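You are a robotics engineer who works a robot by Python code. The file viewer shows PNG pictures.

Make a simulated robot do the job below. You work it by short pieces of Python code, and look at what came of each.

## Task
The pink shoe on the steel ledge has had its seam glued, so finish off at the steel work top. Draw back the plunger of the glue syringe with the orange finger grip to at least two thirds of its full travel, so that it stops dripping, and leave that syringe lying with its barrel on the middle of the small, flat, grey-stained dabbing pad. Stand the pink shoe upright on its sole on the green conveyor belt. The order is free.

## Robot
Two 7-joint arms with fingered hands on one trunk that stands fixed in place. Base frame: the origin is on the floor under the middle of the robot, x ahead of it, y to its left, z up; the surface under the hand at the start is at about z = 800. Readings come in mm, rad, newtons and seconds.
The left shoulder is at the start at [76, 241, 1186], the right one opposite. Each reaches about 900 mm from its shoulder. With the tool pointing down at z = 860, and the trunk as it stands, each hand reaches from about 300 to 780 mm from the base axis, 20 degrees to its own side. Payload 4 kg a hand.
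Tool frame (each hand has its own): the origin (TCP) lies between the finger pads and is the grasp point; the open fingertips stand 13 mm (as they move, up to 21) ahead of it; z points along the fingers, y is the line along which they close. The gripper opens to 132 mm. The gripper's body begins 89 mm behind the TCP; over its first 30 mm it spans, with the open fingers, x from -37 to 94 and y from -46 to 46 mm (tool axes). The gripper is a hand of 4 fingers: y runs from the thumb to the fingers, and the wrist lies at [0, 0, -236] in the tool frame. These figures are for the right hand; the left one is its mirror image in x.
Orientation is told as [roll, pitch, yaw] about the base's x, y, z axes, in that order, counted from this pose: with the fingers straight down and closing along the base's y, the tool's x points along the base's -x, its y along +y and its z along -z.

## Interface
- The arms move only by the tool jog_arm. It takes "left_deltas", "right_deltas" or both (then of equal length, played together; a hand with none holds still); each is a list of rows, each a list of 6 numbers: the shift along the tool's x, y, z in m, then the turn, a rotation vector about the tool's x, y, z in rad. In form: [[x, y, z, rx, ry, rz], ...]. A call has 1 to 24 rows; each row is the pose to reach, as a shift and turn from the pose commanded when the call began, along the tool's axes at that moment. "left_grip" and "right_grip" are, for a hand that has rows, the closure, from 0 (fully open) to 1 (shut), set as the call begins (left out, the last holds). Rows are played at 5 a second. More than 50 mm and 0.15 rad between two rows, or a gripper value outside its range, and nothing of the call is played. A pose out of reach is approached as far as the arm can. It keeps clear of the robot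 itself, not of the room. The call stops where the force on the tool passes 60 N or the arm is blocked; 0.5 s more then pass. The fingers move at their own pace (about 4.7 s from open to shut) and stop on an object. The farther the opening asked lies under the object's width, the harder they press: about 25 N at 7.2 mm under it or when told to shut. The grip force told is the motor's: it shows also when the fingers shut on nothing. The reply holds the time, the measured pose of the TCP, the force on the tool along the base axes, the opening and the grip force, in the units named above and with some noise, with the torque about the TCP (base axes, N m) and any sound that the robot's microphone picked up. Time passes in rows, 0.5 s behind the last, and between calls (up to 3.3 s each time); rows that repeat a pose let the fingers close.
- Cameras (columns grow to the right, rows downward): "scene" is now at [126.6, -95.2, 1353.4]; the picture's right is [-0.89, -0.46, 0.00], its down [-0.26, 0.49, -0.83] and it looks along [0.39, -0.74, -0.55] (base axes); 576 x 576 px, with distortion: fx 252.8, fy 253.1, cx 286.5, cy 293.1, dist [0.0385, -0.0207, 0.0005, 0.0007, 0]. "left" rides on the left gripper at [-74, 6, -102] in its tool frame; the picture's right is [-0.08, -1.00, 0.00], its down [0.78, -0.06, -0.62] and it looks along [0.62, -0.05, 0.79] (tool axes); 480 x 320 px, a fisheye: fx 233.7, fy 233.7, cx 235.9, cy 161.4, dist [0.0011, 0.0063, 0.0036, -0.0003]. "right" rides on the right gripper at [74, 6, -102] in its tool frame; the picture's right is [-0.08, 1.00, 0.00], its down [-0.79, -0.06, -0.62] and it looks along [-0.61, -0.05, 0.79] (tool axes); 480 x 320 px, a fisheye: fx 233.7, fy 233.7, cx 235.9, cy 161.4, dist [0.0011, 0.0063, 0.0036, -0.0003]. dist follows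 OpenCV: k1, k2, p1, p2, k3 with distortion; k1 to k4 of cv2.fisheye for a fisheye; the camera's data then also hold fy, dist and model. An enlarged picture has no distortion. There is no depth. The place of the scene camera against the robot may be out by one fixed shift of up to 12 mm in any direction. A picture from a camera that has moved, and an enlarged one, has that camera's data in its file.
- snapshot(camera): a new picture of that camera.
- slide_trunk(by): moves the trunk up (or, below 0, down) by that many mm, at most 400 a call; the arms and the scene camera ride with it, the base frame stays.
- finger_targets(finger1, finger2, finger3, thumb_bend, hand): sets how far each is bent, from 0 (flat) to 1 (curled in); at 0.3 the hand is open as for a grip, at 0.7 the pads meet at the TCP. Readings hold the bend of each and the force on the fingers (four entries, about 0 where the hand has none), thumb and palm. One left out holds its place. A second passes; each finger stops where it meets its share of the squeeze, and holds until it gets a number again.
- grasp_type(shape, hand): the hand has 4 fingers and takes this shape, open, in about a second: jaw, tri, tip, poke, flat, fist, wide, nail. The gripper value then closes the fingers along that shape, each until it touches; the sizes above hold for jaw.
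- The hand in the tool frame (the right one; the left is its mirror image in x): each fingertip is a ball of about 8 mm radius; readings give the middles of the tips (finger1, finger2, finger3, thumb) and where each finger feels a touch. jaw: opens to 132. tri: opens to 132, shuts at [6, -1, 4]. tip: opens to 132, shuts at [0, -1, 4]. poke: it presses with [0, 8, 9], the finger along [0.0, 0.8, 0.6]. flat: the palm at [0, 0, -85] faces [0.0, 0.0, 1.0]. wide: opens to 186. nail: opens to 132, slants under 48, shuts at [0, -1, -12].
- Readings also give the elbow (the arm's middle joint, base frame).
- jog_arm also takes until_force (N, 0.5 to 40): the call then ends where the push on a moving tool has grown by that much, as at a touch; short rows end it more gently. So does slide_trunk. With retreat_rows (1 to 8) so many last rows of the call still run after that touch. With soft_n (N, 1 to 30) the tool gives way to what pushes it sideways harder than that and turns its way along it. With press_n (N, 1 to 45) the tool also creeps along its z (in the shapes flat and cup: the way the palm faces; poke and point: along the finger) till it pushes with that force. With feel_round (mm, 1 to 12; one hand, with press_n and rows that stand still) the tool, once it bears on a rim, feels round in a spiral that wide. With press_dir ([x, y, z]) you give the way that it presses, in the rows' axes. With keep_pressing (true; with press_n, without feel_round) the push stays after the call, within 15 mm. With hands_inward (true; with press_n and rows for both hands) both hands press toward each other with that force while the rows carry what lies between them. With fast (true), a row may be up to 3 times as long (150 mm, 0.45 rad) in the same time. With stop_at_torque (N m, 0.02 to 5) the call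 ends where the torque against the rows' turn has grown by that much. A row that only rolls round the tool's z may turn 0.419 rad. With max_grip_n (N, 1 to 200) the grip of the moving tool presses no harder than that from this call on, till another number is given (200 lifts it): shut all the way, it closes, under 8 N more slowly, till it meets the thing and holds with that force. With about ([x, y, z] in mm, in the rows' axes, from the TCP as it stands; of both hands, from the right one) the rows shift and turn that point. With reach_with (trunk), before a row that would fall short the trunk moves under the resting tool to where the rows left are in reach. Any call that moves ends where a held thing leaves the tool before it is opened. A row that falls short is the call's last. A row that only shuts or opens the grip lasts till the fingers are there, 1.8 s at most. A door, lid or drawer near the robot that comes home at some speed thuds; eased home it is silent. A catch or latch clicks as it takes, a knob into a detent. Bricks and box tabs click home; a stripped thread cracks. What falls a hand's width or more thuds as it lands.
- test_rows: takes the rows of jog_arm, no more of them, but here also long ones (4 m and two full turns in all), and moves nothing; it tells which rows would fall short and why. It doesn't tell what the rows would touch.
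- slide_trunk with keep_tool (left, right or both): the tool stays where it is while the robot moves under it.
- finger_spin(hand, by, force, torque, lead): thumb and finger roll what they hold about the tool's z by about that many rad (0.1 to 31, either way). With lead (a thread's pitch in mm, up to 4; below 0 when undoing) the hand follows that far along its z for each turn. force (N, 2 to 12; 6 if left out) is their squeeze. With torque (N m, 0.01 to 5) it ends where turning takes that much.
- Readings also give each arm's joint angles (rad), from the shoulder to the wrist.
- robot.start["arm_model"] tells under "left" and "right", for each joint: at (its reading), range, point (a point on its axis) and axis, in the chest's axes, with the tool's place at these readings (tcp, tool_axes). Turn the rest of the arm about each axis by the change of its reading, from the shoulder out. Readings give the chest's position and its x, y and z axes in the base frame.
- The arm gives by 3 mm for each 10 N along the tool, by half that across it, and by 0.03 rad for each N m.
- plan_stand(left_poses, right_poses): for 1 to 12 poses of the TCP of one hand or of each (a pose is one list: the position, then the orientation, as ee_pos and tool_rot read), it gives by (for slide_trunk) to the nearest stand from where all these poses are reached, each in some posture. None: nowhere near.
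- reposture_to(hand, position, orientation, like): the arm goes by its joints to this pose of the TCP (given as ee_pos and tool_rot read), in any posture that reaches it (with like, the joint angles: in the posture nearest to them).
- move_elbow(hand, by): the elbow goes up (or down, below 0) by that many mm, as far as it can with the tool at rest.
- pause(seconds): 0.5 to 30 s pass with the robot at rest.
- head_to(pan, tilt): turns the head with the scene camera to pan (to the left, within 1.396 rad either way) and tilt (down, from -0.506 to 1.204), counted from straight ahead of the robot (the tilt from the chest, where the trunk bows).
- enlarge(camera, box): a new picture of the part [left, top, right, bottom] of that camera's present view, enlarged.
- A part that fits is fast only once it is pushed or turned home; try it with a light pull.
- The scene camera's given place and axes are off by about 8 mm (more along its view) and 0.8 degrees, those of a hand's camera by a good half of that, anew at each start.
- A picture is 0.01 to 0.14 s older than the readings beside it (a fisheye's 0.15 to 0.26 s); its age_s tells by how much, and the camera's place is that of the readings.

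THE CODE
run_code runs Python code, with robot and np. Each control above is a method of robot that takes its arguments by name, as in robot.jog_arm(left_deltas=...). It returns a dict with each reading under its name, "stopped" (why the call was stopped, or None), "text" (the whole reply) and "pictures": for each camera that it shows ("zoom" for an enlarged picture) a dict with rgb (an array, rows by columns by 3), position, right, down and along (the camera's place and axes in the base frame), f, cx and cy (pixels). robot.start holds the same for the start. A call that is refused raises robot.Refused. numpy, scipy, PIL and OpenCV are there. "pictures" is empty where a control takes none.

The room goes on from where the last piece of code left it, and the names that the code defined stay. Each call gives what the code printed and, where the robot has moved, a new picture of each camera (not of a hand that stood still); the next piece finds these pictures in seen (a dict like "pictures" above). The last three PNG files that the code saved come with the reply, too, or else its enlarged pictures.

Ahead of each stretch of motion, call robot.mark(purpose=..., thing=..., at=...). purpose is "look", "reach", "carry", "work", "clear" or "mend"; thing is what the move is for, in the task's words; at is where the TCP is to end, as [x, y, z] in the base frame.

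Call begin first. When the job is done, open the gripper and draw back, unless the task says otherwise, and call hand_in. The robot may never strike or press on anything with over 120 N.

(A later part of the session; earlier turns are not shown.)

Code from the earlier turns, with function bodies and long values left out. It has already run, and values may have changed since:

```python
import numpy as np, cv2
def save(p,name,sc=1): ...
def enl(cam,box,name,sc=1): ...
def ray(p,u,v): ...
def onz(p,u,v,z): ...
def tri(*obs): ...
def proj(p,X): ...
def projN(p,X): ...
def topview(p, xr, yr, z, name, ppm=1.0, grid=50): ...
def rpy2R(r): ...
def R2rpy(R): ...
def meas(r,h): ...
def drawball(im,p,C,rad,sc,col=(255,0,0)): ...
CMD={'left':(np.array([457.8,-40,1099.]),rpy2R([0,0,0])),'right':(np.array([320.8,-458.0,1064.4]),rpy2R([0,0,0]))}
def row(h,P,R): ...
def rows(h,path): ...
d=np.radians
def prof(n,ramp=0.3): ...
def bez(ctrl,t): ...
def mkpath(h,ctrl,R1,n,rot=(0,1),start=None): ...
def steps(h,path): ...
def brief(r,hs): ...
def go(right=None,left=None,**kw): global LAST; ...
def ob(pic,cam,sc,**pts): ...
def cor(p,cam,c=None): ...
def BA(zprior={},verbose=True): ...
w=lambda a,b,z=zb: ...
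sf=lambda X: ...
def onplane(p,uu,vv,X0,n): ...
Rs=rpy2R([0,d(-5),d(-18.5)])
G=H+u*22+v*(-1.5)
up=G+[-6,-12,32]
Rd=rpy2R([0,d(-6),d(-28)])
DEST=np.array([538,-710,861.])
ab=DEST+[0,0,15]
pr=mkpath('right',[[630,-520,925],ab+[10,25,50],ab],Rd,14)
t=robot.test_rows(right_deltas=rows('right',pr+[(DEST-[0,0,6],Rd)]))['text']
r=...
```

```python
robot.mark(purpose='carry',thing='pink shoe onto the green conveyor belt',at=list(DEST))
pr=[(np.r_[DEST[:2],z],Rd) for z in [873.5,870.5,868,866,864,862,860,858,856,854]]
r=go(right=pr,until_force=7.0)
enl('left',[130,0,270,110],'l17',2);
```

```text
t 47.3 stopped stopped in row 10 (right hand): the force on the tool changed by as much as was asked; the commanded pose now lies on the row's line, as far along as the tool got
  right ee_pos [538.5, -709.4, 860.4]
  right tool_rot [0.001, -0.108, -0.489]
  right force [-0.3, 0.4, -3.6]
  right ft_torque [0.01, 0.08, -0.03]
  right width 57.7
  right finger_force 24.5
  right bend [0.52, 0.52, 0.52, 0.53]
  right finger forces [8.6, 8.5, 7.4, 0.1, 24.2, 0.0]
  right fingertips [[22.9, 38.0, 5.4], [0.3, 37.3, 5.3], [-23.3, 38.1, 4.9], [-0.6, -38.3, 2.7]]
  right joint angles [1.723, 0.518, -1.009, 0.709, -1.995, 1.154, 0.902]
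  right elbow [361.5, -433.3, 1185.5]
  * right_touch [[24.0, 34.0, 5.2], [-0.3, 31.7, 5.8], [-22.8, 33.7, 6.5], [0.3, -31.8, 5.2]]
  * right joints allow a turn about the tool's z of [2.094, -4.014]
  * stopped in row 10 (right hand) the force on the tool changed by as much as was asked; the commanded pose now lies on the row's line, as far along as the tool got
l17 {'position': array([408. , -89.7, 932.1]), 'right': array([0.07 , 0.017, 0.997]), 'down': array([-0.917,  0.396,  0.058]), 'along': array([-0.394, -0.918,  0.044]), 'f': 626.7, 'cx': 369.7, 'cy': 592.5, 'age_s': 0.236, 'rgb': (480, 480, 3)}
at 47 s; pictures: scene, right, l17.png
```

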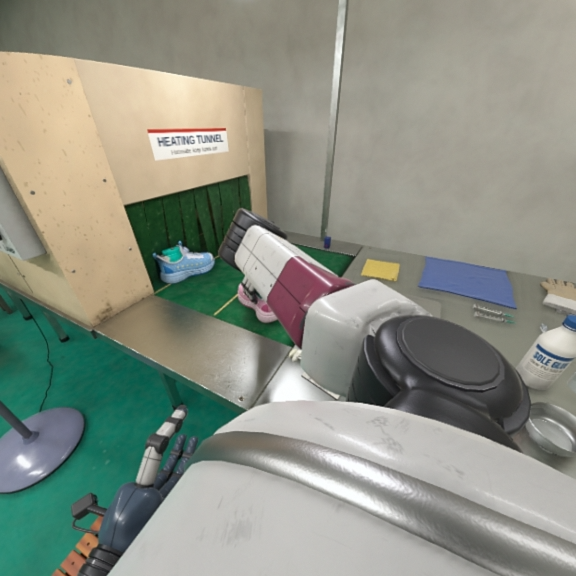

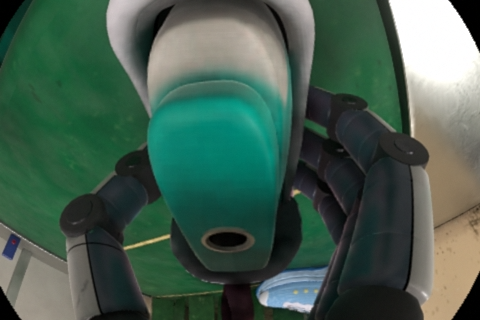

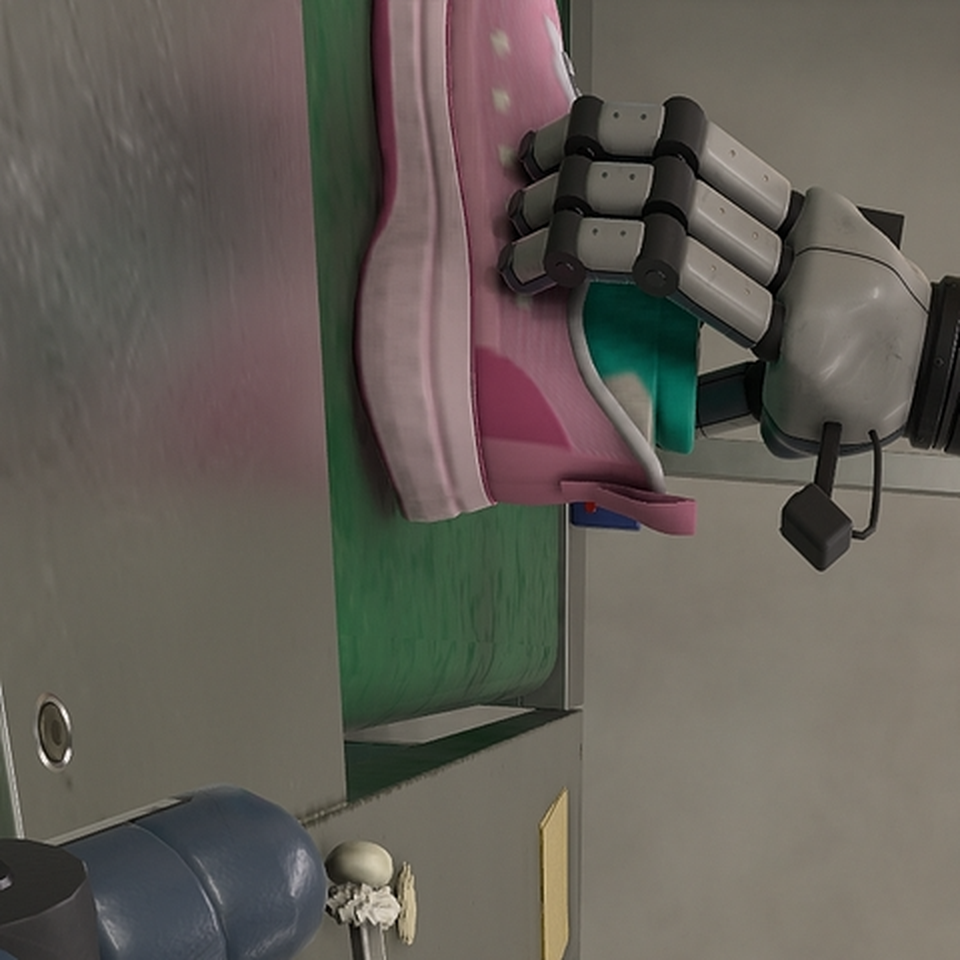

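```python
CMD['right']=(CMD['right'][0],Rd)
P_=CMD['right'][0];tgt=np.array([455,-630,1040.])
low=(P_-[0,0,1],Rd)
pr=[low]*6+mkpath('right',[P_-Rd[:,2]*110,P_-Rd[:,2]*165,tgt],rpy2R([0,d(-2),d(-28)]),11,start=low)
t=robot.test_rows(right_deltas=rows('right',pr))['text'];print(steps('right',pr),t)
print(np.array([Rd.T@(q[0]-P_) for q in pr]).round())
if 'every row is in reach' in t:
    robot.mark(purpose='clear',thing='pink shoe on the green conveyor belt',at=list(tgt))
    r=go(right=pr,right_grip=0.0)
    enl('right',[120,10,340,210],'r18',2)
    enl('left',[135,100,235,200],'l18',2)
    enl('left',[130,0,280,40],'l18b',2)
```

```text
(np.float64(27.8), 0.008) every row is in reach
right fingertips at the last pose, as now bent (base frame): [[453.0, -586.0, 1034.0], [472.0, -598.0, 1034.0], [493.0, -608.0, 1035.0], [437.0, -664.0, 1036.0]]
[[   0.    0.    1.]
 [   0.    0.    1.]
 [   0.    0.    1.]
 [   0.    0.    1.]
 [   0.    0.    1.]
 [   0.    0.    1.]
 [   0.    0.   -6.]
 [   0.    0.  -24.]
 [   0.    0.  -49.]
 [   2.    1.  -77.]
 [   5.    2. -105.]
 [  13.    4. -131.]
 [  27.    9. -154.]
 [  48.   16. -172.]
 [  70.   23. -183.]
 [  86.   29. -189.]
 [  92.   31. -190.]]
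t 51.8 stopped None
  right ee_pos [456.4, -630.8, 1040.2]
  right tool_rot [0.001, -0.04, -0.488]
  right force [0.1, -0.7, 1.1]
  right ft_torque [0.01, 0.02, -0.04]
  right width 131.4
  right finger_force 0.0
  right bend [0.3, 0.3, 0.3, 0.3]
  right finger forces [0.0, 0.0, 0.0, 0.1, 0.0, 0.0]
  right fingertips [[22.6, 73.7, 4.5], [0.7, 73.7, 5.2], [-23.1, 73.8, 5.2], [0.5, -76.0, 2.9]]
  right joint angles [2.196, 0.164, -1.246, 1.407, -2.138, 1.278, 0.648]
  right elbow [369.4, -325.4, 1344.0]
  * right joints allow a turn about the tool's z of [2.443, -4.014]
r18 {'position': array([ 389.3, -589.2, 1139.4]), 'right': array([0.535, 0.845, 0.007]), 'down': array([ 0.642, -0.412,  0.646]), 'along': array([ 0.549, -0.341, -0.763]), 'f': 398.1, 'cx': 255.3, 'cy': 360.8, 'age_s': 0.157, 'rgb': (480, 480, 3)}
l18 {'position': array([407.9, -89.3, 932.2]), 'right': array([0.07 , 0.018, 0.997]), 'down': array([-0.917,  0.396,  0.057]), 'along': array([-0.394, -0.918,  0.044]), 'f': 1025.0, 'cx': 483.7, 'cy': 295.9, 'age_s': 0.229, 'rgb': (480, 480, 3)}
l18b {'position': array([407.9, -89.3, 932.2]), 'right': array([0.07 , 0.018, 0.997]), 'down': array([-0.917,  0.396,  0.057]), 'along': array([-0.394, -0.918,  0.044]), 'f': 586.1, 'cx': 345.8, 'cy': 672.1, 'age_s': 0.229, 'rgb': (480, 480, 3)}
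at 52 s; pictures: scene, right, r18.png, l18.png, l18b.png
```

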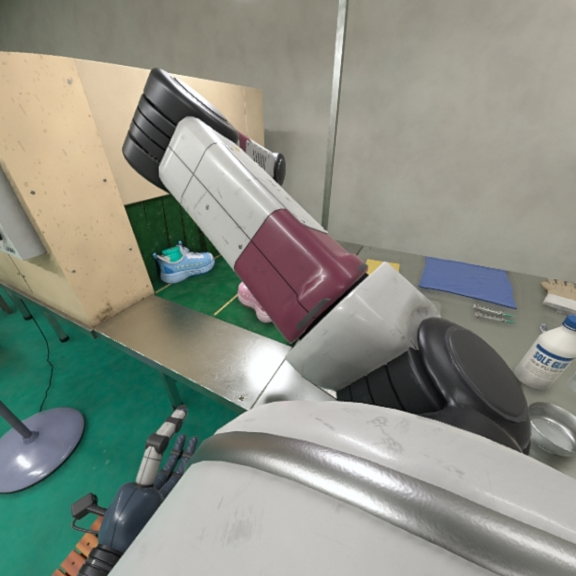

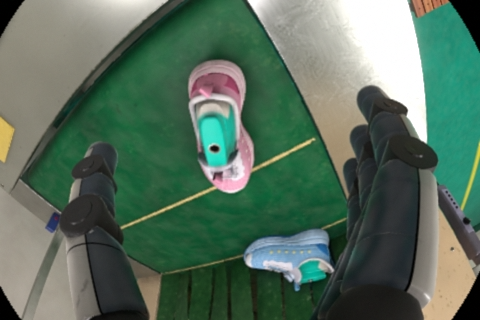

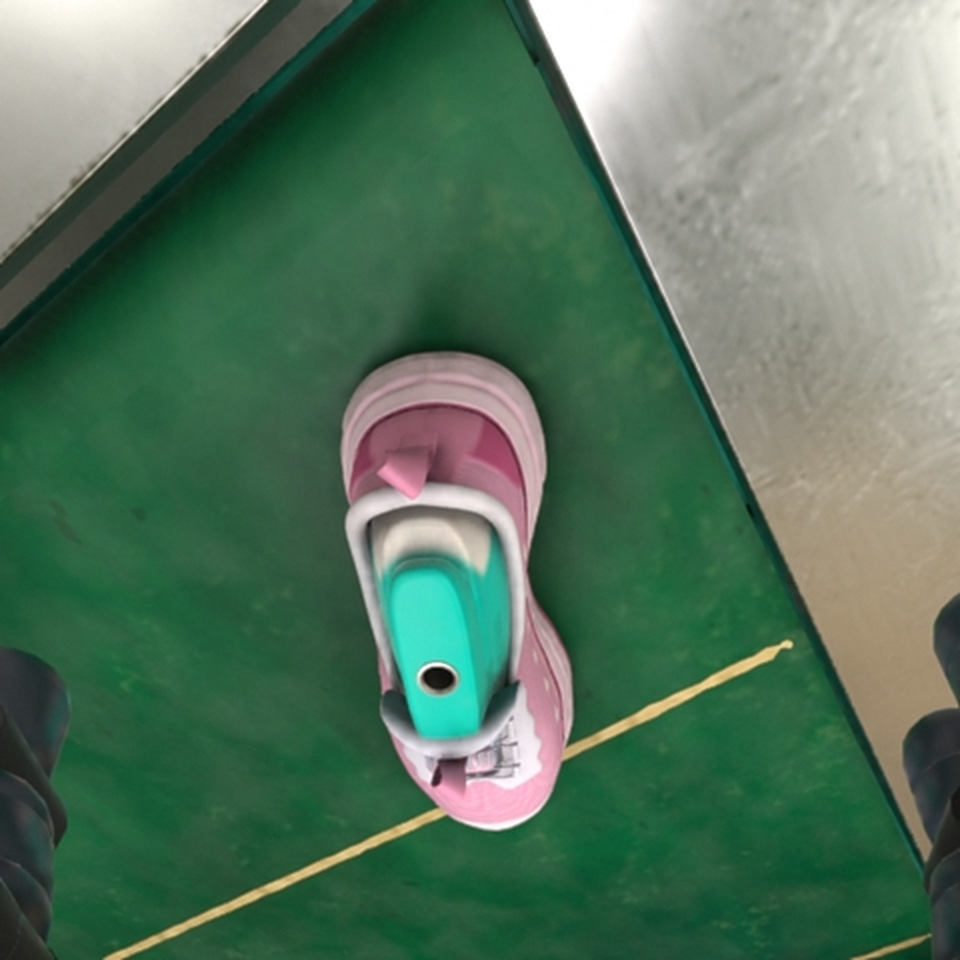

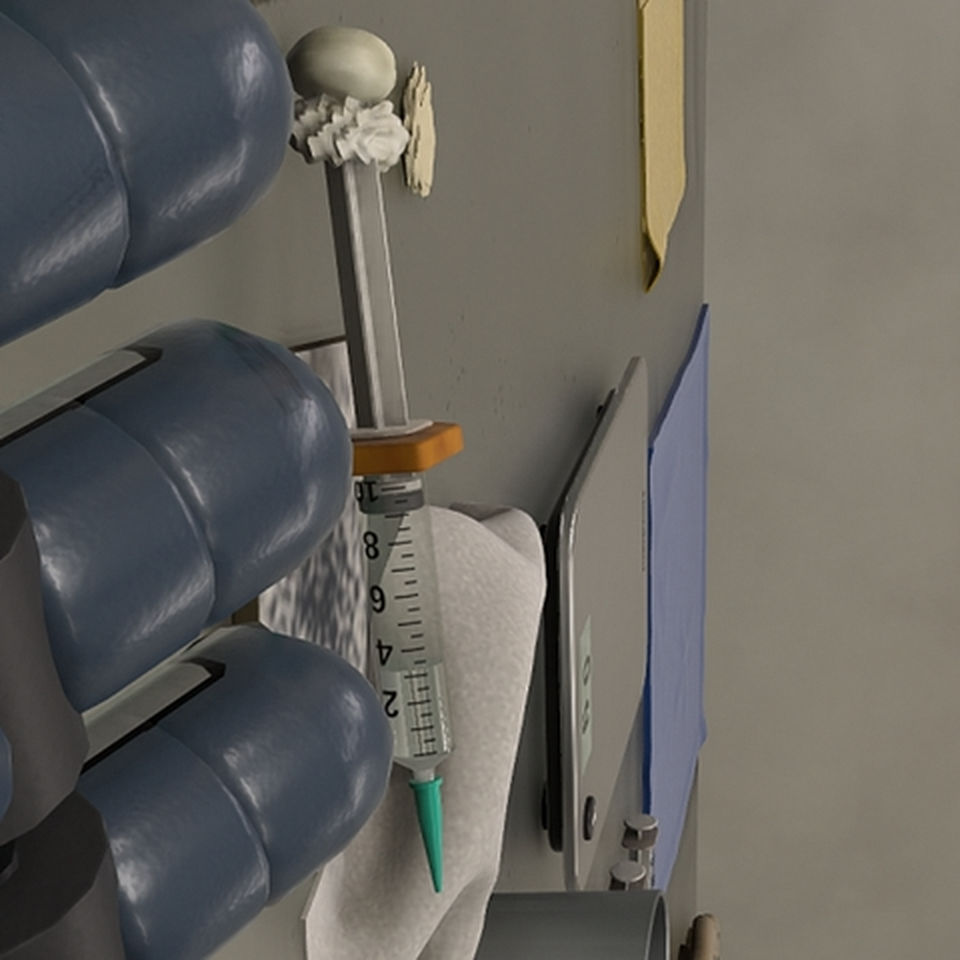

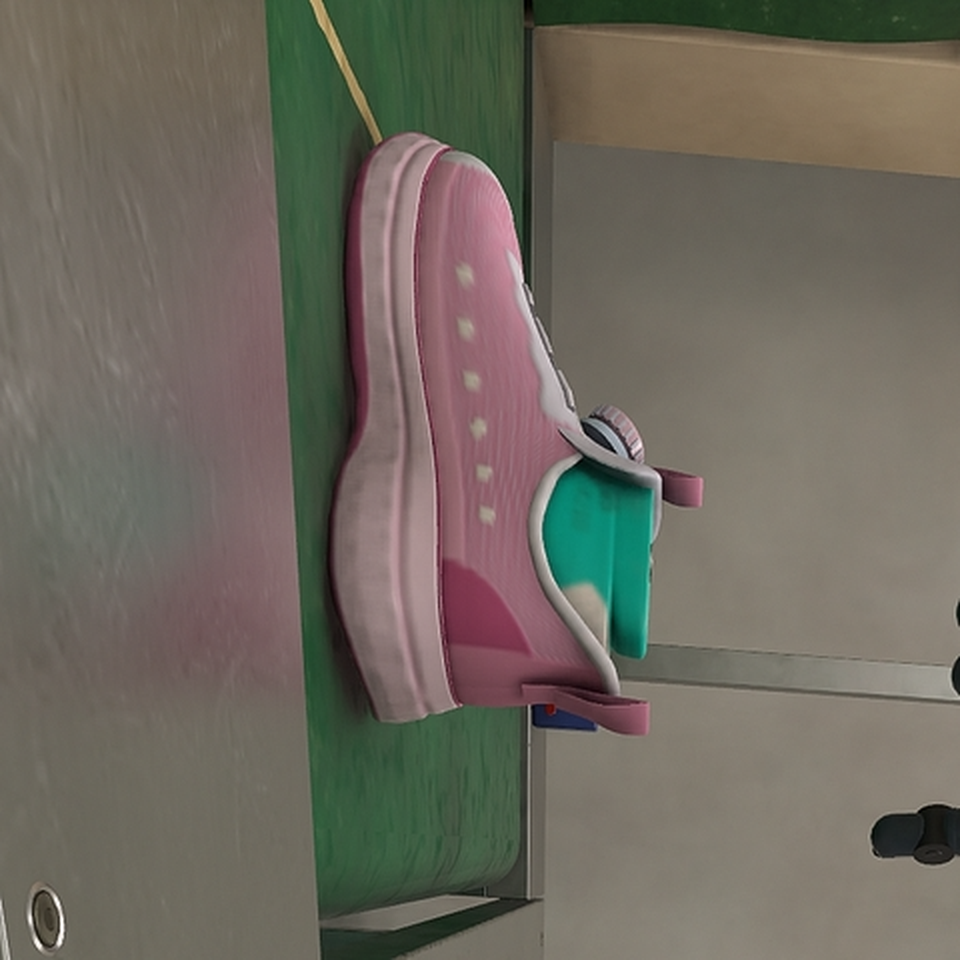

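Request:
hand_in()

```text
Handed in.
```

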